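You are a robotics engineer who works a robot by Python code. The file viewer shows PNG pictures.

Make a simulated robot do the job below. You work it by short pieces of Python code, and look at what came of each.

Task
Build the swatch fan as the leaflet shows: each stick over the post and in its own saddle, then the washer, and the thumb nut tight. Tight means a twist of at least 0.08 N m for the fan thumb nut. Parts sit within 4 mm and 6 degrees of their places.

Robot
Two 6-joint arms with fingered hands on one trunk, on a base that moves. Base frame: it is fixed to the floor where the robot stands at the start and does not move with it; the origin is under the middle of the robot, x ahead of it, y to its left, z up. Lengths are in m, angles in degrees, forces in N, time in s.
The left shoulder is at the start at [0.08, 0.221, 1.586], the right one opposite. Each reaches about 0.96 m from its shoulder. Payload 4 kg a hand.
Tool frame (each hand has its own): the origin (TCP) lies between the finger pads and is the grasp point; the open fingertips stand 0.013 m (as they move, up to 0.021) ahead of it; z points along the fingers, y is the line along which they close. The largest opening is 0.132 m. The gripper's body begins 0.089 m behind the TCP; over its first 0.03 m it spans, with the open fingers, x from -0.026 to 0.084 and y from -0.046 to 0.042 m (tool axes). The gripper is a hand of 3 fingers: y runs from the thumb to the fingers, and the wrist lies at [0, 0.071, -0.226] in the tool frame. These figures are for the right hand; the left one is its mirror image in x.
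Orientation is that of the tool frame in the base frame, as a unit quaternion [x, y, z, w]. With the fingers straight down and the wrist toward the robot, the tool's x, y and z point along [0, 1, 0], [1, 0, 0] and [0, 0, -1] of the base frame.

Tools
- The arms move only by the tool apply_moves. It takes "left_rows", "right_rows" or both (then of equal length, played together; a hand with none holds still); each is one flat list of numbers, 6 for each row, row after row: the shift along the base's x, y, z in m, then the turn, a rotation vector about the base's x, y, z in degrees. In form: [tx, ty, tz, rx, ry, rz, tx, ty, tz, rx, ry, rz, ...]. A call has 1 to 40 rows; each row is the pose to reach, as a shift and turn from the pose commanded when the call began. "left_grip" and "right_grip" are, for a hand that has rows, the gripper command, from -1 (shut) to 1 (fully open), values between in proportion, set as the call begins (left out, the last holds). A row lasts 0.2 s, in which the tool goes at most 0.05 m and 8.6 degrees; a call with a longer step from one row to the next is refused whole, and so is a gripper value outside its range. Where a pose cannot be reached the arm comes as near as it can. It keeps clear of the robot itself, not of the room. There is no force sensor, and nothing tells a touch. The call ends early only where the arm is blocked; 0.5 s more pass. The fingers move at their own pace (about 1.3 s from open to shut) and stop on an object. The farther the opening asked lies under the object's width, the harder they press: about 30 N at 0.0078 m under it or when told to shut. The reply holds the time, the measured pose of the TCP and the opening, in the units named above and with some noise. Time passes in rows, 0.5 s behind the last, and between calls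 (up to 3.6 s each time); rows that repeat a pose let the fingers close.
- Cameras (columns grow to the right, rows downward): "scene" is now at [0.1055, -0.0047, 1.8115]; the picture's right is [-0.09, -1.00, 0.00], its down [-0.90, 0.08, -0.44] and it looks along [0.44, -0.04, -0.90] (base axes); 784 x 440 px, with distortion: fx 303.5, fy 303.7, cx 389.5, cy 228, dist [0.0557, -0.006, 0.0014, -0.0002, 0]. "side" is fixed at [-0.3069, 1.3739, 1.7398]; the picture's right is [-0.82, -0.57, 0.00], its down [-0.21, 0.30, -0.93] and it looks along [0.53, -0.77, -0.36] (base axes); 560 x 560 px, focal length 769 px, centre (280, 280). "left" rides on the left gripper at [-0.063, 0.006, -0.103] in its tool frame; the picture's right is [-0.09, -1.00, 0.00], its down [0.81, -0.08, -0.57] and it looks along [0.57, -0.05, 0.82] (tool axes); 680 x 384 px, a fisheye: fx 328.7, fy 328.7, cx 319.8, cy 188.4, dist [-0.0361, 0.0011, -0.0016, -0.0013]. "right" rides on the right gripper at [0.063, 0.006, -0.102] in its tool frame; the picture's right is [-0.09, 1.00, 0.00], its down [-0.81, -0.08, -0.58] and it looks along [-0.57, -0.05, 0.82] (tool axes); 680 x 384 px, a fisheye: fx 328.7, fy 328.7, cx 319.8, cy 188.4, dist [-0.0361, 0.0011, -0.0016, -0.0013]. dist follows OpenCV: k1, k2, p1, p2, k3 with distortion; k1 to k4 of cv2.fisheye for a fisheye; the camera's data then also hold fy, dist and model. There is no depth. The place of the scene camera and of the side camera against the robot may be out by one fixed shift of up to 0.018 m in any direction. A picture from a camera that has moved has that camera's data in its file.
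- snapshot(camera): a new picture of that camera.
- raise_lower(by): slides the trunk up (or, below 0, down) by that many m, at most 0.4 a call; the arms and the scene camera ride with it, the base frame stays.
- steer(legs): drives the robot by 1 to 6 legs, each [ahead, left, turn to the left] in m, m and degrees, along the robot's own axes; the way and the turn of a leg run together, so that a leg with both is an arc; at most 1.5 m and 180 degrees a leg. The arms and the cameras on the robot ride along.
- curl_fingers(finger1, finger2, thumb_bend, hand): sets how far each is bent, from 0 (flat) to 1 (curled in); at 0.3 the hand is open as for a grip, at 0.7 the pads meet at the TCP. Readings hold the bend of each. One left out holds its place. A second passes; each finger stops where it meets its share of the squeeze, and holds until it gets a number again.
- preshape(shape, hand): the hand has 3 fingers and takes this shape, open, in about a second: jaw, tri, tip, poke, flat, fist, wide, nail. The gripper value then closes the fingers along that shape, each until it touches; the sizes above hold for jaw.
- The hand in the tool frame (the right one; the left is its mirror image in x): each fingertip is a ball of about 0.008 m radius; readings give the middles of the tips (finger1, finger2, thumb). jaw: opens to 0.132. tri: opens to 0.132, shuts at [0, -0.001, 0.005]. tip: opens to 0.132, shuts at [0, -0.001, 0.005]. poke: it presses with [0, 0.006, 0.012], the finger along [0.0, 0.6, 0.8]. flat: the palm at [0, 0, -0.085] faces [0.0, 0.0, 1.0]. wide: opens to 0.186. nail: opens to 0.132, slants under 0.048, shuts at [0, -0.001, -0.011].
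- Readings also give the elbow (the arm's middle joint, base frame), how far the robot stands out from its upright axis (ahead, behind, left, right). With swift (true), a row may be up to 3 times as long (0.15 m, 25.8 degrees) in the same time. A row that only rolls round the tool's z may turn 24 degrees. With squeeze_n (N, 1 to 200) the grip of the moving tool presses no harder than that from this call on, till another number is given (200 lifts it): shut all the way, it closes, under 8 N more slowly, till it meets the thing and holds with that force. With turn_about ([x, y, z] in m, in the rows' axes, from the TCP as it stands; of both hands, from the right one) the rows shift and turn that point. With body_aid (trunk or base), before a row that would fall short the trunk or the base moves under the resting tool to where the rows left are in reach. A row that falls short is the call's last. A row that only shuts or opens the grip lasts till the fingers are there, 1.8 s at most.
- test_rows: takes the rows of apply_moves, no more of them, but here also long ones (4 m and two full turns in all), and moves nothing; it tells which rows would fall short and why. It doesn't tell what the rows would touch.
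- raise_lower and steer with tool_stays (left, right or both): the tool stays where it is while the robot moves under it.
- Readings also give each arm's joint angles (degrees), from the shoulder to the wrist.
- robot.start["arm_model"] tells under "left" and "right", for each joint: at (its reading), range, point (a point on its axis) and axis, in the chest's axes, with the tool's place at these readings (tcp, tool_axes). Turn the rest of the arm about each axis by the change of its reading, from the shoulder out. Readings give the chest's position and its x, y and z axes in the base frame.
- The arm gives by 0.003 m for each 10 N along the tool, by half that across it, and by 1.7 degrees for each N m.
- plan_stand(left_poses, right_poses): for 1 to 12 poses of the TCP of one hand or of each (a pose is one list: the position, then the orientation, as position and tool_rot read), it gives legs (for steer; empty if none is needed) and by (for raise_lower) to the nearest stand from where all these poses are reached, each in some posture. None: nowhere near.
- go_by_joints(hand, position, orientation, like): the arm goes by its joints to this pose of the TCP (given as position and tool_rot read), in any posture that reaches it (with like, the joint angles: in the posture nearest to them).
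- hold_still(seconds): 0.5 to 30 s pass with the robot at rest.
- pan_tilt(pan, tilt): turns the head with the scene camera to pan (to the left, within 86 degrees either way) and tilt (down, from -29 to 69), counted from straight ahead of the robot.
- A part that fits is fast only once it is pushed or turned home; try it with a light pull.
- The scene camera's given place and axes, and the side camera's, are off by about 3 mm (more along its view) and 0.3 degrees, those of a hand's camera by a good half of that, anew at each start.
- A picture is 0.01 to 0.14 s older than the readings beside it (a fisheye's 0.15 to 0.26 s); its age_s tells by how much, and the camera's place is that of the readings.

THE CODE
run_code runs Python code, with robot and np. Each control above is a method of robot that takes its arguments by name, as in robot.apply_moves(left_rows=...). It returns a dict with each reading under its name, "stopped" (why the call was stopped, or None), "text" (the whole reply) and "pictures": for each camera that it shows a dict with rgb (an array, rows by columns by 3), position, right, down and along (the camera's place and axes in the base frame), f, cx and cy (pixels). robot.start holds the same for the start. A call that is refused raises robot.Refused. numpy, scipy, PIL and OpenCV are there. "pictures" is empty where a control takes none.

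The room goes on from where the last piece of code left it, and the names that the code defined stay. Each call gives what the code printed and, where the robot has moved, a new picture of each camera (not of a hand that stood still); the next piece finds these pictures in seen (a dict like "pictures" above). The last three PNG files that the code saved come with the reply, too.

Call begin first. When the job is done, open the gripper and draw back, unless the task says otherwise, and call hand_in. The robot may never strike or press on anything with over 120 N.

Request:
begin()

```text
The code runs in /workdir/runs/start0.
time_s: 0.0
left_position: [0.4424, 0.594, 0.9846]
left_tool_rot: [0.707, 0.707, -0.001, -0.001]
left_gripper_width: 0.1318
left_shape: jaw
left_bend: [0.3, 0.3, 0.3]
left_fingertips: [[-0.0112, 0.0741, 0.0045], [0.0117, 0.0748, 0.0048], [-0.0005, -0.0755, 0.0044]]
left_joint angles: [40.9, 32.4, 0.0, 51.1, -27.2, -113.3, -45.1]
left_elbow: [0.2571, 0.3732, 1.2893]
right_position: [0.608, -0.3043, 0.9857]
right_tool_rot: [0.708, 0.707, -0.001, -0.001]
right_gripper_width: 0.1317
right_shape: jaw
right_bend: [0.3, 0.3, 0.3]
right_fingertips: [[0.0124, 0.0746, 0.0054], [-0.0126, 0.0741, 0.0049], [0.0, -0.0751, 0.0041]]
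right_joint angles: [8.1, 41.8, 0.0, 34.6, -5.7, -115.8, -8.7]
right_elbow: [0.355, -0.2565, 1.3295]
trunk travel left (down, up): [-0.838, 0.002]
robot x, y, heading: [-0.0006, 0.0002, -0.1]
stands out: [0.738, 0.29, 0.649, 0.349]
chest position: [0.0056, 0.0009, 1.5849]
chest axes: [[1.0, 0.0, -0.0031], [0.0, 1.0, -0.0008], [0.0031, 0.0008, 1.0]]
head pan, tilt: [-5.0, 63.8]
at 0 s; pictures: scene, right, left, side
```

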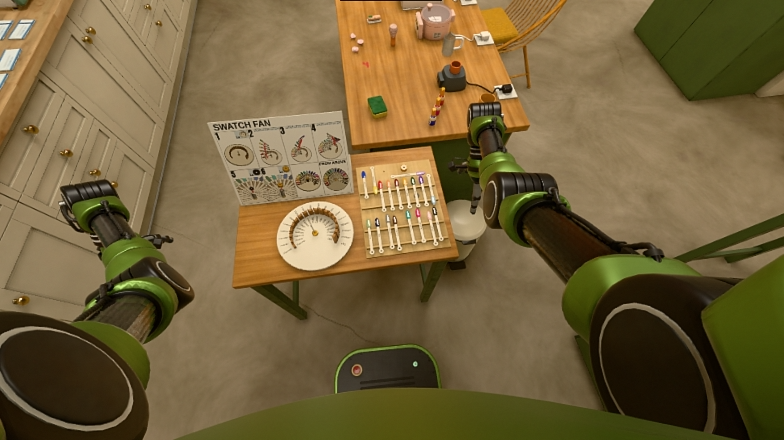

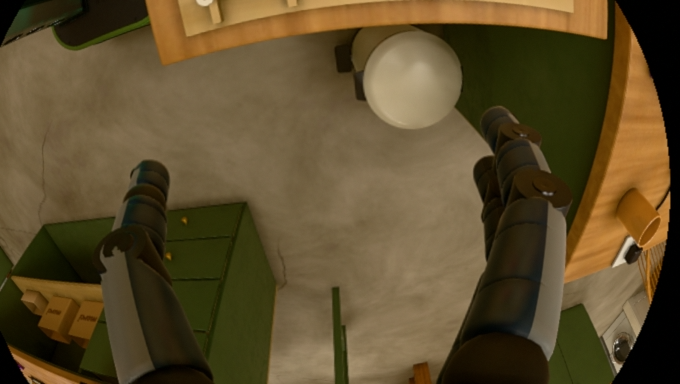

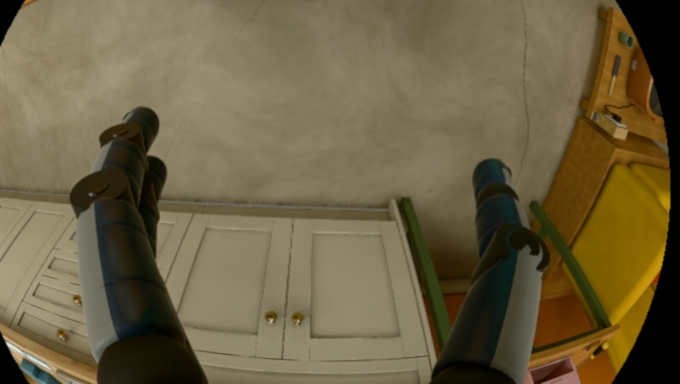

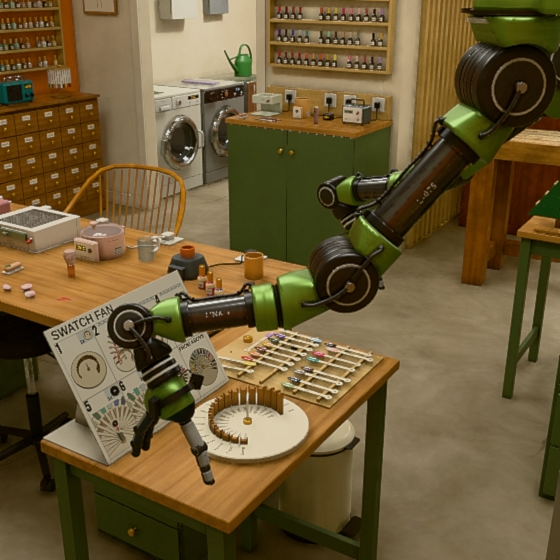

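```python
import cv2, json
from PIL import Image
S=robot.start
print(S.keys())
print(S['arm_model'])
for k,p in S['pictures'].items():
    print(k,{a:(b if a!='rgb' else b.shape) for a,b in p.items()})
def save(img,name,box=None,s=1):
    if box: img=img[box[1]:box[3],box[0]:box[2]]
    im=Image.fromarray(img); im=im.resize((int(im.width*s),int(im.height*s)),Image.LANCZOS); im.save(name)
save(S['pictures']['scene']['rgb'],'a.png',(195,100,475,300),5)
save(S['pictures']['side']['rgb'],'b.png',(30,260,420,500),3)
```

```text
dict_keys(['stopped', 'text', 'time_s', 'left_position', 'left_tool_rot', 'left_gripper_width', 'left_shape', 'left_bend', 'left_fingertips', 'left_joint angles', 'left_elbow', 'right_position', 'right_tool_rot', 'right_gripper_width', 'right_shape', 'right_bend', 'right_fingertips', 'right_joint angles', 'right_elbow', 'trunk travel left (down, up)', 'robot x, y, heading', 'stands out', 'chest position', 'chest axes', 'head pan, tilt', 'pictures', 'arm_model'])
{'left': {'at': [40.9, 32.37, 0.0, 51.13, -27.18, -113.25, -45.06], 'range': [[-107.0, 107.0], [-66.0, 124.0], [0.0, 0.0], [2.0, 147.0], [-164.0, 164.0], [-115.0, 115.0], [-172.0, 172.0]], 'point': [[0.0747, 0.2195, 0.1042], [0.075, 0.2196, 0.0005], [0.1208, 0.2591, -0.0943], [0.2519, 0.3723, -0.2952], [0.331, 0.4407, -0.345], [0.5058, 0.592, -0.3706], [0.4611, 0.5921, -0.4245]], 'axis': [[-0.0031, -0.0008, 1.0], [0.6547, -0.7559, 0.0015], [0.0, 0.0, 0.0], [0.6547, -0.7559, 0.0015], [-0.7514, -0.6506, 0.1103], [0.5448, -0.7059, -0.4526], [0.6387, -0.0004, 0.7694]], 'slides': [False, False, False, False, False, False, False], 'tcp': [0.4363, 0.5922, -0.5966], 'tool_axes': [[-0.0002, 1.0, 0.0007], [1.0, 0.0002, 0.0053], [0.0053, 0.0007, -1.0]]}, 'right': {'at': [8.07, 41.78, 0.0, 34.56, -5.74, -115.85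, -8.72], 'range': [[-107.0, 107.0], [-66.0, 124.0], [0.0, 0.0], [2.0, 147.0], [-164.0, 164.0], [-115.0, 115.0], [-172.0, 172.0]], 'point': [[0.0747, -0.2221, 0.1038], [0.075, -0.222, 0.0002], [0.1495, -0.2325, -0.0835], [0.3512, -0.2609, -0.2533], [0.4478, -0.2745, -0.3157], [0.6718, -0.3062, -0.3699], [0.627, -0.3062, -0.4238]], 'axis': [[0.0031, 0.0008, -1.0], [-0.1404, -0.9901, -0.0012], [0.0, 0.0, 0.0], [-0.1404, -0.9901, -0.0012], [0.9629, -0.1363, -0.2331], [-0.1166, -0.9885, 0.0961], [-0.6389, 0.0006, -0.7693]], 'slides': [False, False, False, False, False, False, False], 'tcp': [0.6022, -0.306, -0.5959], 'tool_axes': [[0.0, 1.0, 0.0008], [1.0, 0.0, 0.005], [0.005, 0.0008, -1.0]]}}
scene {'position': array([ 0.1055, -0.0047,  1.8115]), 'right': array([-0.0869, -0.9962,  0.001 ]), 'down': array([-0.8955,  0.0776, -0.4383]), 'along': array([ 0.4366, -0.039 , -0.8988]), 'f': 303.5, 'cx': 389.5, 'cy': 228.0, 'fy': 303.7, 'dist': array([ 0.0557, -0.006 ,  0.0014, -0.0002,  0.    ]), 'model': 'radial', 'age_s': 0.081, 'rgb': (440, 784, 3)}
right {'position': array([ 0.6137, -0.2419,  1.0887]), 'right': array([ 9.957e-01, -9.300e-02, -7.000e-04]), 'down': array([-0.0756, -0.8142,  0.5756]), 'along': array([-0.0541, -0.5731, -0.8178]), 'f': 328.7, 'cx': 319.8, 'cy': 188.4, 'fy': 328.7, 'dist': array([-0.0361,  0.0011, -0.0016, -0.0013]), 'model': 'fisheye', 'age_s': 0.215, 'rgb': (384, 680, 3)}
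left {'position': array([0.4485, 0.5313, 1.0876]), 'right': array([-9.957e-01, -9.320e-02, -1.000e-04]), 'down': array([-0.0763,  0.815 ,  0.5744]), 'along': array([-0.0534,  0.5718, -0.8186]), 'f': 328.7, 'cx': 319.8, 'cy': 188.4, 'fy': 328.7, 'dist': array([-0.0361,  0.0011, -0.0016, -0.0013]), 'model': 'fisheye', 'age_s': 0.178, 'rgb': (384, 680, 3)}
side {'position': array([-0.3069,  1.3739,  1.7398]), 'right': array([-0.8212, -0.5707,  0.    ]), 'down': array([-0.2053,  0.2953, -0.9331]), 'along': array([ 0.5325, -0.7662, -0.3597]), 'f': 769.3, 'cx': 280.0, 'cy': 280.0, 'age_s': 0.098, 'rgb': (560, 560, 3)}
at 0 s; pictures: a.png, b.png
```

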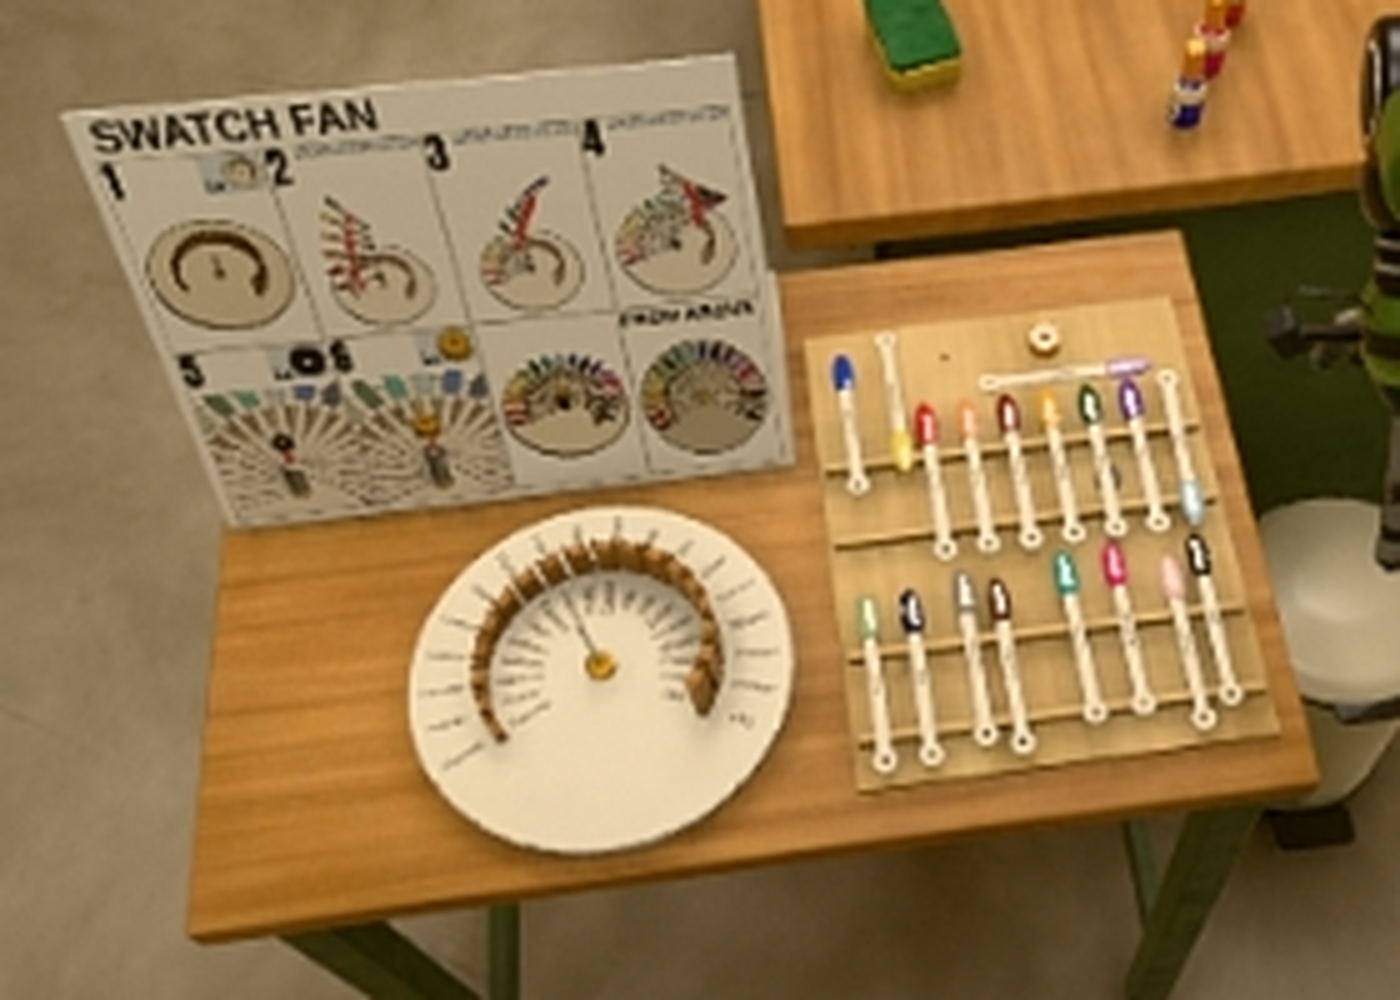

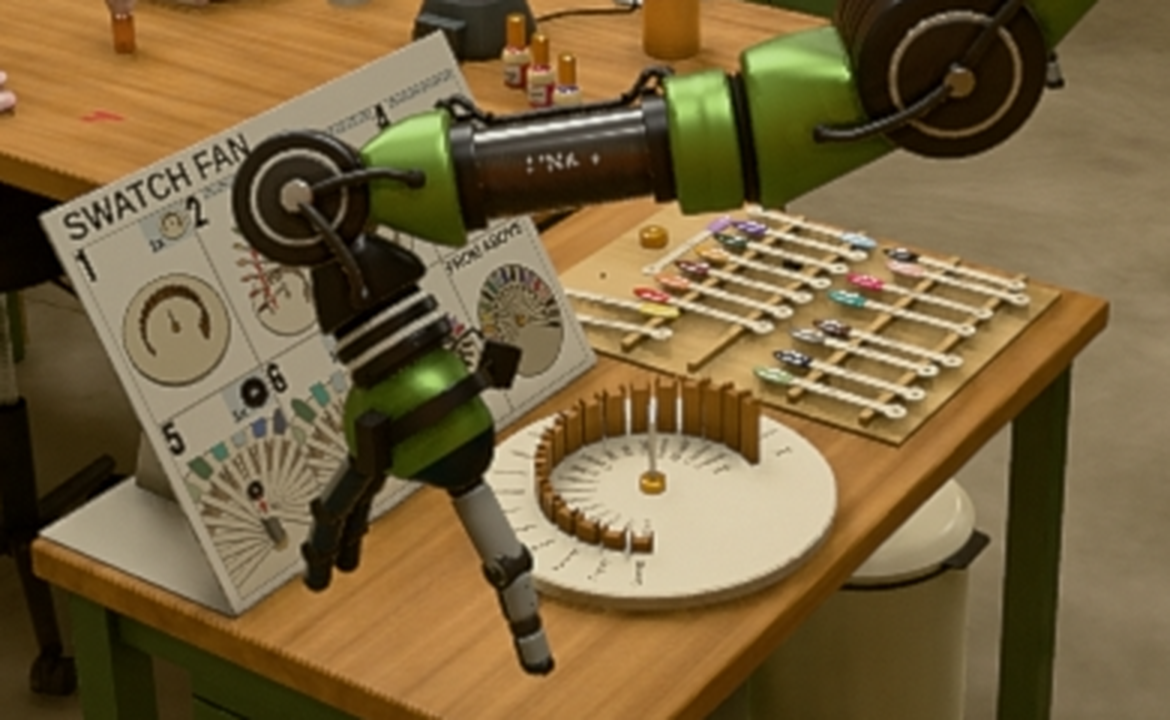

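```python
from scipy.spatial.transform import Rotation as Rot
from scipy.optimize import least_squares
np.set_printoptions(precision=4,suppress=True,linewidth=160)
def Rc(p): return np.array([p['right'],p['down'],p['along']],float)
def proj(p,X):
    X=np.atleast_2d(np.array(X,float)); c=(X-p['position'])@Rc(p).T
    fx=p['f']; fy=p.get('fy',fx); m=p.get('model')
    if m=='fisheye':
        r=np.hypot(c[:,0],c[:,1]); th=np.arctan2(r,c[:,2]); k=p['dist']
        td=th*(1+k[0]*th**2+k[1]*th**4+k[2]*th**6+k[3]*th**8)
        s=td/np.maximum(r,1e-12); x=c[:,0]*s; y=c[:,1]*s
    else:
        x=c[:,0]/c[:,2]; y=c[:,1]/c[:,2]
        if m=='radial':
            k1,k2,p1,p2,k3=p['dist']; r2=x*x+y*y; d=1+k1*r2+k2*r2**2+k3*r2**3
            x,y=x*d+2*p1*x*y+p2*(r2+2*x*x), y*d+p1*(r2+2*y*y)+2*p2*x*y
    return np.c_[fx*x+p['cx'],fy*y+p['cy']]
def ray(p,uv):
    uv=np.atleast_2d(np.array(uv,float)); fx=p['f']; fy=p.get('fy',fx); m=p.get('model')
    x=(uv[:,0]-p['cx'])/fx; y=(uv[:,1]-p['cy'])/fy
    if m=='fisheye':
        td=np.hypot(x,y); th=td.copy(); k=p['dist']
        for _ in range(20): th=td/(1+k[0]*th**2+k[1]*th**4+k[2]*th**6+k[3]*th**8)
        s=np.sin(th)/np.maximum(td,1e-12); c=np.c_[x*s,y*s,np.cos(th)]
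    else:
        if m=='radial':
            K=np.array([[fx,0,p['cx']],[0,fy,p['cy']],[0,0,1]])
            q=cv2.undistortPoints(uv.reshape(-1,1,2),K,np.array(p['dist'])).reshape(-1,2); x,y=q[:,0],q[:,1]
        c=np.c_[x,y,np.ones(len(x))]
    d=c@Rc(p); return d/np.linalg.norm(d,axis=1,keepdims=True)
def onz(p,uv,z):
    d=ray(p,uv); t=(z-p['position'][2])/d[:,2]; return p['position']+d*t[:,None]
def tri(obs):
    A=np.zeros((3,3)); b=np.zeros(3)
    for p,uv in obs:
        d=ray(p,uv)[0]; M=np.eye(3)-np.outer(d,d); A+=M; b+=M@p['position']
    X=np.linalg.solve(A,b); return X,[np.round(proj(p,X)[0]-uv,1) for p,uv in obs]
sc=S['pictures']['scene']; sd=S['pictures']['side']
a=lambda x,y:(195+x/5-.5,100+y/5-.5); b=lambda x,y:(30+x/3-.5,260+y/3-.5)
print('post base',tri([(sc,a(600,665)),(sd,b(652,481))]))
print('nut',tri([(sc,a(1043,338)),(sd,b(653,234))]))
print('tbl corner R',tri([(sc,a(1318,778)),(sd,b(1108,303))]))
print('tray corner',tri([(sc,a(858,792)),(sd,b(900,443))]))
print('leaf TL',tri([(sc,a(62,113)),(sd,b(42,215))]))
print('leaf TR',tri([(sc,a(733,53)),(sd,b(440,33))]))
print('leaf BL',tri([(sc,a(230,527)),(sd,b(237,612))]))
print('leaf BR',tri([(sc,a(793,463)),(sd,b(597,360))]))
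```

```text
post base (array([0.5819, 0.2171, 0.8489]), [array([-0.3, -0.9]), array([1.3, 0.9])])
nut (array([ 0.8378, -0.1221,  0.846 ]), [array([-0.3, -0.8]), array([0.9, 0.7])])
tbl corner R (array([ 0.4616, -0.2747,  0.8241]), [array([-0.1, -0.2]), array([0.2, 0.1])])
tray corner (array([0.4771, 0.0431, 0.8325]), [array([-0.2, -0.7]), array([0.9, 0.5])])
leaf TL (array([0.8731, 0.4978, 1.0906]), [array([-0.7, -1.2]), array([1.1, 1.4])])
leaf TR (array([0.8943, 0.0835, 1.0901]), [array([-0.2, -0.7]), array([0.6, 0.7])])
leaf BL (array([0.7251, 0.4909, 0.8345]), [array([-0.4, -0.8]), array([1.2, 1. ])])
leaf BR (array([0.7445, 0.078 , 0.8364]), [array([-0.2, -0.6]), array([0.8, 0.6])])
at 0 s; pictures: none, as the robot has not moved
```

```python
AM=S['arm_model']
last=dict(S)
def fk(h,q,chest=None):
    m=AM[h]; R=np.eye(3); t=np.zeros(3)
    for i in range(7):
        ax=np.array(m['axis'][i],float)
        if not ax.any(): continue
        ax/=np.linalg.norm(ax); p=np.array(m['point'][i])
        Ri=Rot.from_rotvec(ax*np.radians(q[i]-m['at'][i])).as_matrix()
        t=t+R@(p-Ri@p); R=R@Ri
    P=R@np.array(m['tcp'])+t; T=R@np.array(m['tool_axes']).T
    cp=np.array(last['chest position'] if chest is None else chest); C=np.array(last['chest axes']).T
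    return cp+C@P, C@T
IDX=[0,1,3,4,5,6]
def ik(h,P,R,q0=None,chest=None):
    q0=np.array(last[h+'_joint angles'] if q0 is None else q0,float)
    rg=np.array(AM[h]['range'])[IDX]
    def f(x):
        q=np.zeros(7); q[IDX]=x; p,T=fk(h,q,chest)
        return np.r_[(p-P)*5,Rot.from_matrix(T@R.T).as_rotvec()]
    r=least_squares(f,np.clip(q0[IDX],rg[:,0]+.01,rg[:,1]-.01),bounds=(rg[:,0],rg[:,1]))
    q=np.zeros(7); q[IDX]=r.x; return q,np.linalg.norm(r.fun)
R0=np.array([[0,1,0],[1,0,0],[0,0,-1.]]).T
def Rz(a): return Rot.from_euler('z',a,degrees=True).as_matrix()
def Rx(a): return Rot.from_euler('x',a,degrees=True).as_matrix()
def Ry(a): return Rot.from_euler('y',a,degrees=True).as_matrix()
def Rd(yaw): return Rz(yaw)@R0
for h in ['left','right']:
  print(fk(h,S[h+'_joint angles'])[0],S[h+'_position'])
for dz in [0,-0.2]:
 ch=np.array(S['chest position'])+[0,0,dz]
 for h,P in [('right',[0.6,-0.1,0.85]),('right',[0.6,0.22,0.87]),('left',[0.6,0.22,0.87]),('left',[0.6,-0.1,0.85])]:
    print(dz,h,P); q=None
    for yaw in range(0,360,30):
        best=[]
        for q0 in [[10,40,0,40,0,-60,0],[10,40,0,40,0,-60,150],[10,40,0,40,0,-60,-150]]:
            q,e=ik(h,np.array(P),Rd(yaw),q0,ch); best.append((round(e,3),tuple(np.round(q))))
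        print('  ',yaw,min(best)[0],np.array(min(best)[1]))
```

```text
[0.44   0.5926 0.9867] [0.4424, 0.594, 0.9846]
[ 0.6066 -0.3058  0.9877] [0.608, -0.3043, 0.9857]
0 right [0.6, -0.1, 0.85]
   0 0.236 [-12.  43.   0.  12.   7. -85.   9.]
   30 0.233 [-15.  43.   0.  12. -10. -84. -12.]
   60 0.19 [-18.  42.   0.  12. -26. -79. -31.]
   90 0.114 [-20.  41.   0.  12. -39. -69. -50.]
   120 0.019 [-21.  40.   0.  12. -50. -55. -68.]
   150 0.0 [ -19.   25.    0.   38.  -44.  -44. -104.]
   180 0.0 [ -15.   20.    0.   46.  -20.  -29. -150.]
   210 0.0 [-11.  21.   0.  46.  25. -30. 143.]
   240 0.0 [ -7.  26.   0.  36.  46. -46.  99.]
   270 0.031 [  -6.   40.    0.   12. -131.   57. -114.]
   300 0.125 [  -7.   41.    0.   12. -142.   71. -132.]
   330 0.197 [ -9.  42.   0.  12.  24. -80.  29.]
0 right [0.6, 0.22, 0.87]
   0 0.579 [-38.  48.   0.  12.  23. -72.  27.]
   30 0.614 [-40.  48.   0.  12.   6. -77.   7.]
   60 0.607 [-42.  48.   0.  12. -12. -76. -13.]
   90 0.561 [-44.  47.   0.  12. -28. -70. -33.]
   120 0.484 [-45.  46.   0.  12. -42. -59. -52.]
   150 0.395 [-45.  45.   0.  12. -53. -45. -70.]
   180 0.315 [-44.  44.   0.  12. -57. -28. -91.]
   210 0.27 [ -41.   44.    0.   12.  -35.  -11. -137.]
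   240 0.279 [-39.  44.   0.  12.  49. -16. 115.]
   270 0.337 [ -37.   44.    0.   12. -123.   34.  -97.]
   300 0.422 [ -36.   46.    0.   12. -130.   50. -116.]
   330 0.51 [-36.  47.   0.  12.  38. -63.  46.]
0 left [0.6, 0.22, 0.87]
   0 0.156 [ -0.  44.   0.  12.   0. -89.   0.]
   30 0.135 [  3.  43.   0.  12.  17. -87.  21.]
   60 0.074 [  6.  42.   0.  12.  32. -79.  41.]
   90 0.0 [  8.  35.   0.  24.  42. -72.  64.]
   120 0.0 [  7.  23.   0.  45.  44. -59.  93.]
   150 0.0 [  4.  17.   0.  55.  33. -42. 127.]
   180 0.053 [  -2.   15.    0.   58.   -7.  -33. -172.]
   210 0.0 [  -4.   17.    0.   55.  -33.  -42. -127.]
   240 0.0 [ -7.  23.   0.  45. -44. -59. -93.]
   270 0.0 [ -8.  35.   0.  24. -42. -72. -64.]
   300 0.075 [ -6.  42.   0.  12. -32. -79. -41.]
   330 0.135 [ -3.  43.   0.  12. -17. -87. -21.]
0 left [0.6, -0.1, 0.85]
   0 0.429 [-29.  45.   0.  12.  18. -77.  21.]
   30 0.369 [-27.  44.   0.  12.  34. -69.  40.]
   60 0.284 [-26.  43.   0.  12.  46. -57.  58.]
   90 0.193 [ -26.   41.    0.   12. -125.   41. -103.]
   120 0.119 [ -29.   40.    0.   12. -125.   23.  -78.]
   150 0.092 [ -32.   40.    0.   12.   -7.  -10. -172.]
   180 0.126 [-35.  41.   0.  12. -56. -25. -99.]
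   210 0.203 [-37.  41.   0.  12. -55. -43. -75.]
   240 0.295 [-37.  43.   0.  12. -45. -58. -56.]
   270 0.377 [-36.  44.   0.  12. -32. -70. -38.]
   300 0.434 [-34.  45.   0.  12. -16. -77. -19.]
   330 0.452 [-32.  45.   0.  12.   1. -80.   1.]
-0.2 right [0.6, -0.1, 0.85]
   0 0.133 [ -12.   62.    0.    2.    8. -109.   11.]
   30 0.136 [ -15.   62.    0.    2.  -10. -109.  -14.]
   60 0.132 [ -18.   36.    0.   53.  -30. -115.  -51.]
   90 0.0 [ -20.   28.    0.   69.  -39. -108.  -79.]
   120 0.0 [ -21.   22.    0.   79.  -39.  -92. -104.]
   150 0.0 [ -19.   16.    0.   87.  -30.  -76. -131.]
   180 0.0 [ -15.   13.    0.   91.  -11.  -65. -164.]
   210 0.0 [-11.  14.   0.  90.  13. -66. 159.]
   240 0.0 [ -7.  17.   0.  86.  32. -78. 127.]
   270 0.0 [  -6.   22.    0.   78. -140.   94.  -79.]
   300 0.0 [  -6.   29.    0.   68. -141.  110. -104.]
   330 0.154 [  -9.   41.    0.   44.   27. -115.   46.]
-0.2 right [0.6, 0.22, 0.87]
   0 0.231 [-37.  62.   0.  12.  23. -97.  35.]
   30 0.274 [ -39.   63.    0.   12.    6. -102.    9.]
   60 0.266 [ -42.   62.    0.   12.  -12. -101.  -17.]
   90 0.209 [-44.  62.   0.  12. -28. -94. -42.]
   120 0.114 [-46.  61.   0.  12. -38. -83. -66.]
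   150 0.002 [-46.  61.   0.  12. -42. -68. -89.]
   180 0.0 [ -45.   44.    0.   44.  -31.  -61. -127.]
   210 0.0 [ -42.   40.    0.   52.   -9.  -53. -166.]
   240 0.0 [-38.  40.   0.  51.  17. -55. 153.]
   270 0.0 [-36.  47.   0.  40.  35. -65. 116.]
   300 0.037 [ -34.   61.    0.   12. -138.   73.  -99.]
   330 0.146 [-35.  61.   0.  12.  36. -87.  58.]
-0.2 left [0.6, 0.22, 0.87]
   0 0.198 [  -0.   63.    0.    2.    0. -114.    0.]
   30 0.222 [   3.   63.    0.    2.   18. -111.   26.]
   60 0.11 [   6.   27.    0.   72. -143.  115. -112.]
   90 0.0 [   8.   23.    0.   80. -139.  105.  -87.]
   120 0.0 [  7.  17.   0.  88.  36. -88. 118.]
   150 0.0 [  4.  13.   0.  95.  22. -74. 146.]
   180 0.108 [  -2.   11.    0.   97.   -6.  -68. -172.]
   210 0.0 [  -4.   13.    0.   94.  -22.  -74. -146.]
   240 0.0 [  -7.   17.    0.   88.  -36.  -88. -117.]
   270 0.0 [  -8.   23.    0.   80.  -41. -105.  -93.]
   300 0.111 [  -6.   27.    0.   72.  -37. -115.  -68.]
   330 0.222 [  -4.   63.    0.    2.  -17. -111.  -26.]
-0.2 left [0.6, -0.1, 0.85]
   0 0.06 [ -29.   59.    0.   12.   19. -104.   28.]
   30 0.0 [ -26.   53.    0.   24.   33. -100.   55.]
   60 0.0 [ -25.   40.    0.   48. -140.   92.  -95.]
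   90 0.0 [-26.  32.   0.  62.  36. -77. 113.]
   120 0.0 [-28.  27.   0.  70.  22. -64. 144.]
   150 0.071 [ -33.   25.    0.   73.   -6.  -58. -172.]
   180 0.0 [ -36.   28.    0.   70.  -24.  -65. -140.]
   210 0.0 [ -38.   33.    0.   61.  -37.  -79. -110.]
   240 0.0 [-38.  41.   0.  46. -40. -93. -82.]
   270 0.0 [-37.  56.   0.  18. -31. -99. -51.]
   300 0.065 [ -35.   59.    0.   12.  -17. -105.  -25.]
   330 0.087 [ -32.   60.    0.   12.    1. -108.    2.]
at 0 s; pictures: none, as the robot has not moved
```

```python
import time
for z in [0,0.1,0.2,0.3]: print(z,onz(sc,[(388,346),(338,370),(438,365)],z))
print(onz(sc,[(303,319),(424,302)],0))
print('table',onz(sc,[a(188,935),a(1318,778),a(1182,230)],0.825))
def chain(h,P,ch,yaws,q0):
    out=[];q=q0
    for y in yaws:
        qq,e=ik(h,np.array(P),Rd(y),q,ch); out.append(e<1e-3); q=qq
    return out
yaws=list(range(0,181,15))
for dz in [0,-0.05,-0.1,-0.15]:
    ch=np.array([0.0056,0,1.585+dz])
    for d in [0.3,0.35,0.4,0.45,0.5,0.55,0.6,0.65]:
        print(dz,d,''.join('#' if o else '.' for o in chain('right',[0.08+d,-0.221,0.85],ch,yaws,[0,30,0,40,0,-100,0])),''.join('#' if o else '.' for o in chain('right',[0.08+d,-0.221,0.93],ch,yaws,[0,30,0,40,0,-100,0])))
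```

```text
0 [[ 0.2624 -0.012   0.    ]
 [ 0.1691  0.2641  0.    ]
 [ 0.1461 -0.2724  0.    ]]
0.1 [[ 0.2537 -0.0116  0.1   ]
 [ 0.1656  0.2492  0.1   ]
 [ 0.1438 -0.2576  0.1   ]]
0.2 [[ 0.2451 -0.0112  0.2   ]
 [ 0.1621  0.2344  0.2   ]
 [ 0.1416 -0.2429  0.2   ]]
0.3 [[ 0.2364 -0.0108  0.3   ]
 [ 0.1586  0.2196  0.3   ]
 [ 0.1394 -0.2281  0.3   ]]
[[ 0.45    0.4619  0.    ]
 [ 0.4834 -0.2443  0.    ]]
table [[ 0.4185  0.4812  0.825 ]
 [ 0.4606 -0.2746  0.825 ]
 [ 0.9492 -0.2517  0.825 ]]
0 0.3 ############. ....########.
0 0.35 ############. ....########.
0 0.4 ############. ....########.
0 0.45 ............. ...#########.
0 0.5 ............. ############.
0 0.55 ............. .............
0 0.6 ............. .............
0 0.65 ............. .............
-0.05 0.3 ...#########. .....#######.
-0.05 0.35 ...#########. .....#######.
-0.05 0.4 ..##########. .............
-0.05 0.45 ############. ....########.
-0.05 0.5 ...#......... ...#########.
-0.05 0.55 ......#...... ..#..........
-0.05 0.6 .........#... .............
-0.05 0.65 ............. .............
-0.1 0.3 .....#######. .............
-0.1 0.35 ....########. .............
-0.1 0.4 ....########. .............
-0.1 0.45 ...#########. .............
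-0.1 0.5 ############. .............
-0.1 0.55 ............. ....########.
-0.1 0.6 ............. .............
-0.1 0.65 ............. .............
-0.15 0.3 .....#######. .............
-0.15 0.35 ............. .............
-0.15 0.4 ............. .............
-0.15 0.45 ............. .............
-0.15 0.5 ....########. .............
-0.15 0.55 ############. .............
-0.15 0.6 .....#....... ..#..........
-0.15 0.65 ............. .............
at 0 s; pictures: none, as the robot has not moved
```

```python
def _rot(ax,deg): 
    ax=np.array(ax,float); return Rot.from_rotvec(ax/np.linalg.norm(ax)*np.radians(deg)).as_matrix()
def ik(h,P,R,chest=None,flip=False):
    m=AM[h]; cp=np.array(last['chest position'] if chest is None else chest)
    T0=np.array(m['tool_axes']).T; w0=np.array(m['point'][5]); wt=T0.T@(w0-np.array(m['tcp']))
    W=np.array(P)+R@wt-cp
    def part(x):
        Rr=np.eye(3); t=np.zeros(3)
        for i,qi in zip([0,1,3],x):
            p=np.array(m['point'][i]); Ri=_rot(m['axis'][i],qi-m['at'][i]); t=t+Rr@(p-Ri@p); Rr=Rr@Ri
        return Rr,t
    s=np.array(m['point'][1]); az=np.degrees(np.arctan2(W[1]-s[1],W[0]-s[0]))
    r=least_squares(lambda x:(lambda Rt:Rt[0]@w0+Rt[1]-W)(part(x)),[az if h=='left' else -az,15,80],bounds=([-181,-66,12],[181,124,147]),xtol=1e-5)
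    Rr,_=part(r.x); err=np.linalg.norm(r.fun)
    a5,a6,a7=[np.array(m['axis'][i])/np.linalg.norm(m['axis'][i]) for i in (4,5,6)]
    M=Rr.T@R@T0.T   # = R5 R6 R7
    v=M@a7; ang=np.degrees(np.arccos(np.clip(v@a5,-1,1))); q6=ang if flip else -ang
    u=_rot(a6,q6-m['at'][5])@a7
    if abs(np.degrees(np.arccos(np.clip(u@a5,-1,1)))-ang)>2: print('axis issue')
    def about(ax,u,v):
        u=u-ax*(ax@u); v=v-ax*(ax@v); return np.degrees(np.arctan2(ax@np.cross(u,v),u@v))
    d5=about(a5,u,v); N=(_rot(a5,d5)@_rot(a6,q6-m['at'][5])).T@M; d7=about(a7,a6,N@a6)
    wr=lambda x:(x+180)%360-180
    q=np.array([r.x[0],r.x[1],0,r.x[2],wr(m['at'][4]+d5),q6,wr(m['at'][6]+d7)])
    rg=np.array(m['range']); marg=np.minimum(q-rg[:,0],rg[:,1]-q)[IDX].min()
    return q,(marg if err<1e-3 else -100*err-50)
for h in ['left','right']: print(ik(h,S[h+'_position'],Rot.from_quat(S[h+'_tool_rot']).as_matrix()))
yaws=list(range(-45,181,15)); print(yaws)
for dz in [0,-0.05,-0.1,-0.2]:
    ch=np.array([0.0056,0,1.585+dz])
    for d in [0.3,0.35,0.4,0.45,0.5,0.55,0.6,0.65]:
        print(dz,d,*[''.join('#' if ik('right',[0.08+d,-0.221,z],Rd(y),ch)[1]>0 else '.' for y in yaws) for z in (0.84,0.88,0.93)])
```

```text
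(array([  40.8264,   33.2024,    0.    ,   48.9807,  -27.2277, -112.4631,  -44.5017]), np.float64(2.536872704030955))
(array([   7.9614,   43.0885,    0.    ,   31.4206,   -5.6335, -114.4794,   -8.3356]), np.float64(0.5206371591595058))
[-45, -30, -15, 0, 15, 30, 45, 60, 75, 90, 105, 120, 135, 150, 165, 180]
0 0.3 ###############. #.....#########. .......########.
0 0.35 ###############. ##...##########. .......########.
0 0.4 ###############. ###############. .......########.
0 0.45 .......########. ###############. #.....#########.
0 0.5 ..........#####. .......########. ###############.
0 0.55 .............##. ..........#####. ........#######.
0 0.6 ................ .............##. ...........####.
0 0.65 ................ ................ ................
-0.05 0.3 #.....#########. .......########. ........#######.
-0.05 0.35 #.....#########. .......########. ........#######.
-0.05 0.4 ###.###########. .......########. ........#######.
-0.05 0.45 ###############. #.....#########. .......########.
-0.05 0.5 .......########. ###############. #.....#########.
-0.05 0.55 ..........#####. ........#######. ##...##########.
-0.05 0.6 .............##. ...........####. .........######.
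-0.05 0.65 ................ ................ ............###.
-0.1 0.3 .......########. ........#######. .........######.
-0.1 0.35 .......########. ........#######. .........######.
-0.1 0.4 .......########. ........#######. .........######.
-0.1 0.45 #.....#########. .......########. ........#######.
-0.1 0.5 ###############. #.....#########. ........#######.
-0.1 0.55 ........#######. ##...##########. .......########.
-0.1 0.6 ..........#####. .........######. .......########.
-0.1 0.65 ..............#. ............###. ..........#####.
-0.2 0.3 .........######. ..........#####. ..........#####.
-0.2 0.35 .........######. .........######. ..........#####.
-0.2 0.4 .........######. .........######. ..........#####.
-0.2 0.45 ........#######. .........######. ..........#####.
-0.2 0.5 ........#######. .........######. .........######.
-0.2 0.55 .......########. ........#######. .........######.
-0.2 0.6 .......########. ##...##########. ........#######.
-0.2 0.65 ..........#####. .........######. ........#######.
at 0 s; pictures: none, as the robot has not moved
```

```python
cmd={h:[np.array(S[h+'_position']),Rot.from_quat(S[h+'_tool_rot']).as_matrix()] for h in ['left','right']}
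def upd(r):
    for k,v in r.items():
        if k not in('pictures','text'): last[k]=v
    if r.get('stopped'): print('STOPPED',r['stopped'],'|',r['text'][:600])
    return r
def meas(h): return np.array(last[h+'_position']),Rot.from_quat(last[h+'_tool_rot']).as_matrix()
def path(h,wps,step=0.04,astep=8):
    P,R=cmd[h]; out=[]
    for P1,R1 in wps:
        P1=np.array(P1,float); rv=Rot.from_matrix(R1@R.T).as_rotvec()
        n=max(1,int(np.ceil(max(np.linalg.norm(P1-P)/step,np.degrees(np.linalg.norm(rv))/astep))))
        for i in range(1,n+1): out.append((P+(P1-P)*i/n,Rot.from_rotvec(rv*i/n).as_matrix()@R))
        P,R=P1,R1
    return out
def rows_of(h,ps):
    P0,R0_=cmd[h]; rows=[]
    for P,R in ps: rows+=list(P-P0)+list(np.degrees(Rot.from_matrix(R@R0_.T).as_rotvec()))
    return [float(x) for x in rows]
def test(h,wps,**k):
    ps=path(h,wps,**k)[:40]; r=robot.test_rows(**{h+'_rows':rows_of(h,ps)}); print(r['text'][:700]); return r
def go(h,wps,step=0.04,astep=8,grip=None,hold=0,**kw):
    ps=path(h,wps,step,astep); ps+= [ps[-1]]*hold
    while ps:
        ch,ps=ps[:40],ps[40:]
        args={h+'_rows':rows_of(h,ch)}; args.update(kw)
        if grip is not None: args[h+'_grip']=float(grip)
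        r=upd(robot.apply_moves(**args)); cmd[h]=[ch[-1][0].copy(),ch[-1][1].copy()]
        if r.get('stopped'): return r
    return r
def state(h):
    P,R=meas(h); print(h,'P',P,'dP',(P-cmd[h][0])*1000,'dR',np.degrees(Rot.from_matrix(R@cmd[h][1].T).as_rotvec()),'w',last[h+'_gripper_width'],'q',last[h+'_joint angles'])
def snap(c):
    r=robot.snapshot(camera=c); return r['pictures'][c]
wp=[([0.44,0.55,0.985],Rd(-60)),([0.5,0.42,1.0],Rd(-90)),([0.62,0.36,1.03],Ry(-25)@Rd(-90)),([0.71,0.36,1.02],Ry(-25)@Rd(-90))]
test('left',wp)
for P,R in wp: print(ik('left',P,R))
```

```text
every row is in reach
left fingertips at the last pose, as now bent (base frame): [[0.7, 0.285, 1.012], [0.722, 0.285, 1.023], [0.711, 0.434, 1.018]]
(array([ 34.2552,  14.8422,   0.    ,  77.5679, -39.9417, -89.2508, -94.921 ]), np.float64(25.749247200065582))
(array([  17.0865,    8.5665,    0.    ,   88.4145,  -38.1156,  -84.7336, -107.7449]), np.float64(30.266416827205447))
(array([  8.7992,  10.2617,   0.    ,  87.6993, -38.107 , -71.6028, -85.9351]), np.float64(43.39716770553831))
(array([  7.331 ,  25.4623,   0.    ,  64.1134, -40.7091, -66.0476, -79.0142]), np.float64(48.95243015065056))
at 0 s; pictures: scene, side
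```

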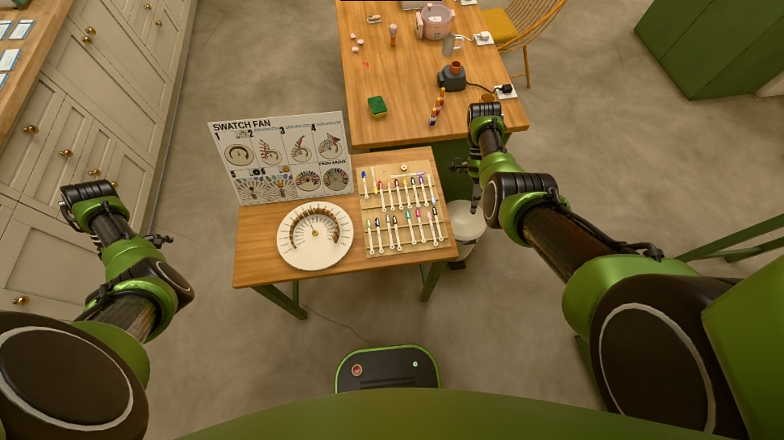

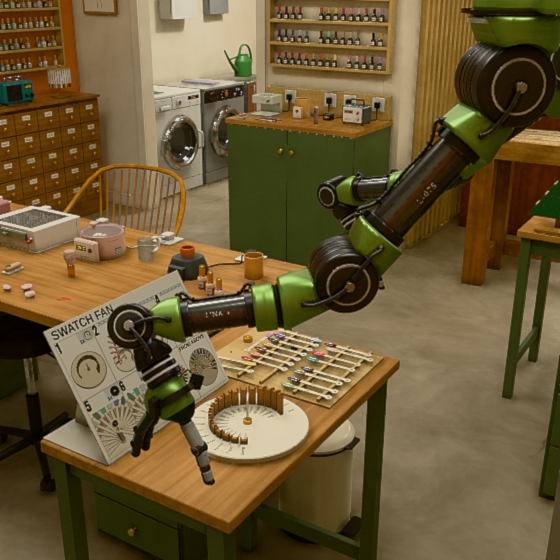

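```python
go('left',wp); state('left')
p=snap('left'); L1=p; save(p['rgb'][::-1,::-1],'a.png',None,2.2)
```

```text
left P [0.7106 0.3574 1.0195] dP [ 0.6 -2.6 -0.5] dR [-0.1118  0.1785 -0.0248] w 0.1318 q [7.3, 25.0, 0.0, 65.6, -40.4, -66.7, -79.6]
at 5 s; pictures: scene, left, side, a.png
```

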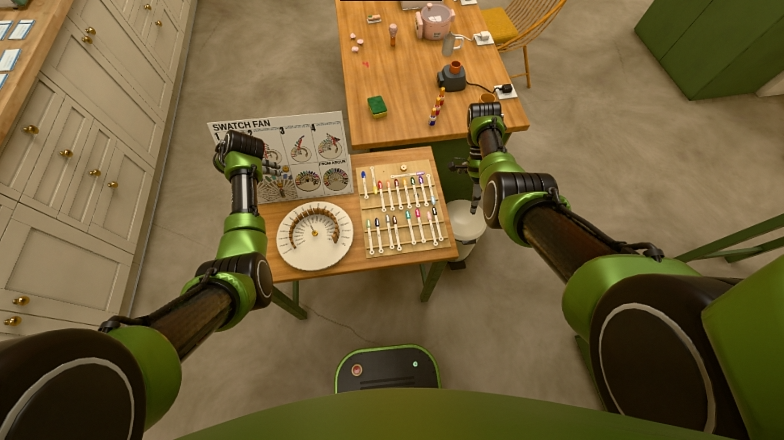

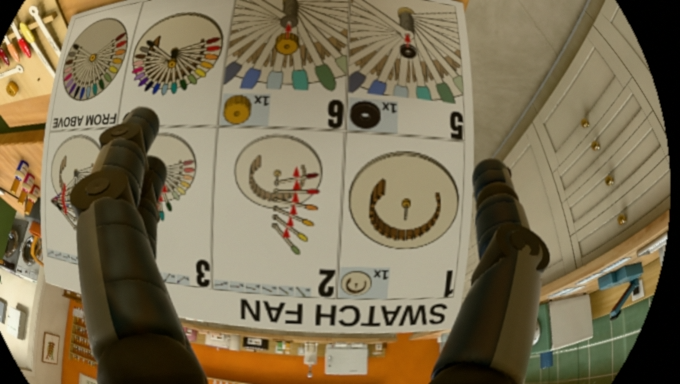

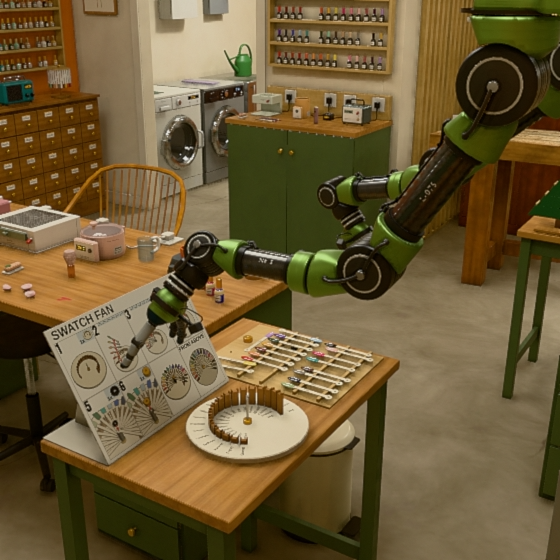

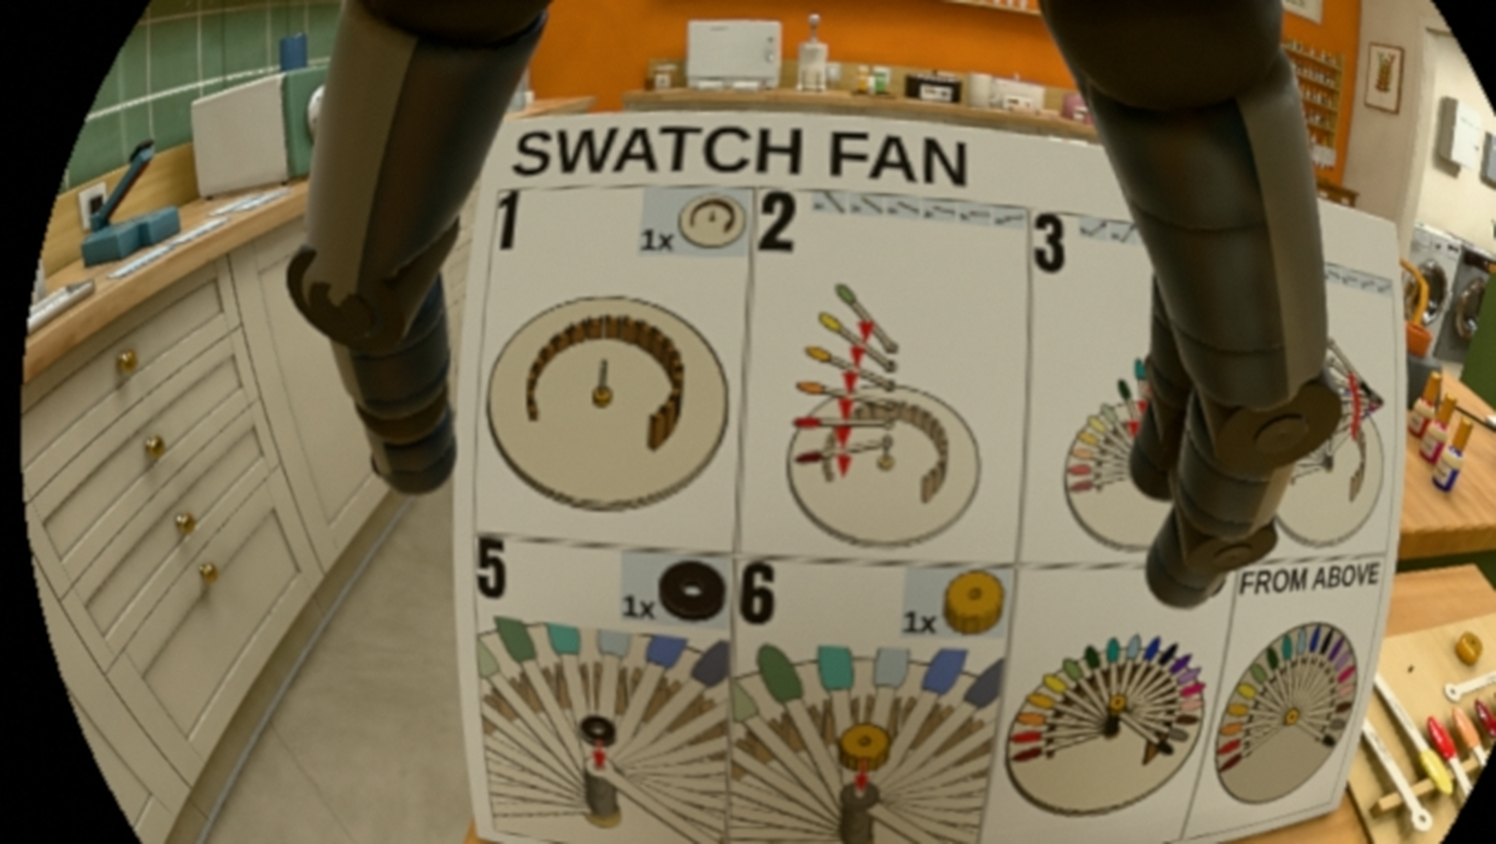

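```python
go('left',[([0.72,0.19,1.01],Ry(-25)@Rd(-90))]); state('left')
L2=snap('left'); save(L2['rgb'][::-1,::-1],'a.png',None,2.2)
go('left',[([0.675,0.17,0.94],Ry(-20)@Rd(-90))]); state('left')
L3=snap('left'); save(L3['rgb'][::-1,::-1],'b.png',(150,30,550,330),3.5)
go('left',[([0.56,0.217,0.97],Rd(-90))]); state('left')
L4=snap('left'); save(L4['rgb'][::-1,::-1],'c.png',None,2.2)
```

```text
left P [0.7178 0.1882 1.0118] dP [-2.2 -1.8  1.8] dR [ 0.      0.1785 -0.    ] w 0.1318 q [-10.8, 28.1, 0.0, 59.1, -45.3, -76.6, -63.2]
left P [0.674  0.1697 0.9405] dP [-1.  -0.3  0.5] dR [-0.0199 -0.0359  0.1128] w 0.1318 q [-13.4, 26.5, 0.0, 50.8, -45.3, -74.7, -57.6]
left P [0.5594 0.2153 0.9715] dP [-0.6 -1.7  1.5] dR [-0.2292  0.1146  0.1146] w 0.1318 q [-8.8, 15.8, 0.0, 74.6, -39.3, -95.9, -83.3]
at 10 s; pictures: scene, left, side, a.png, b.png, c.png
```

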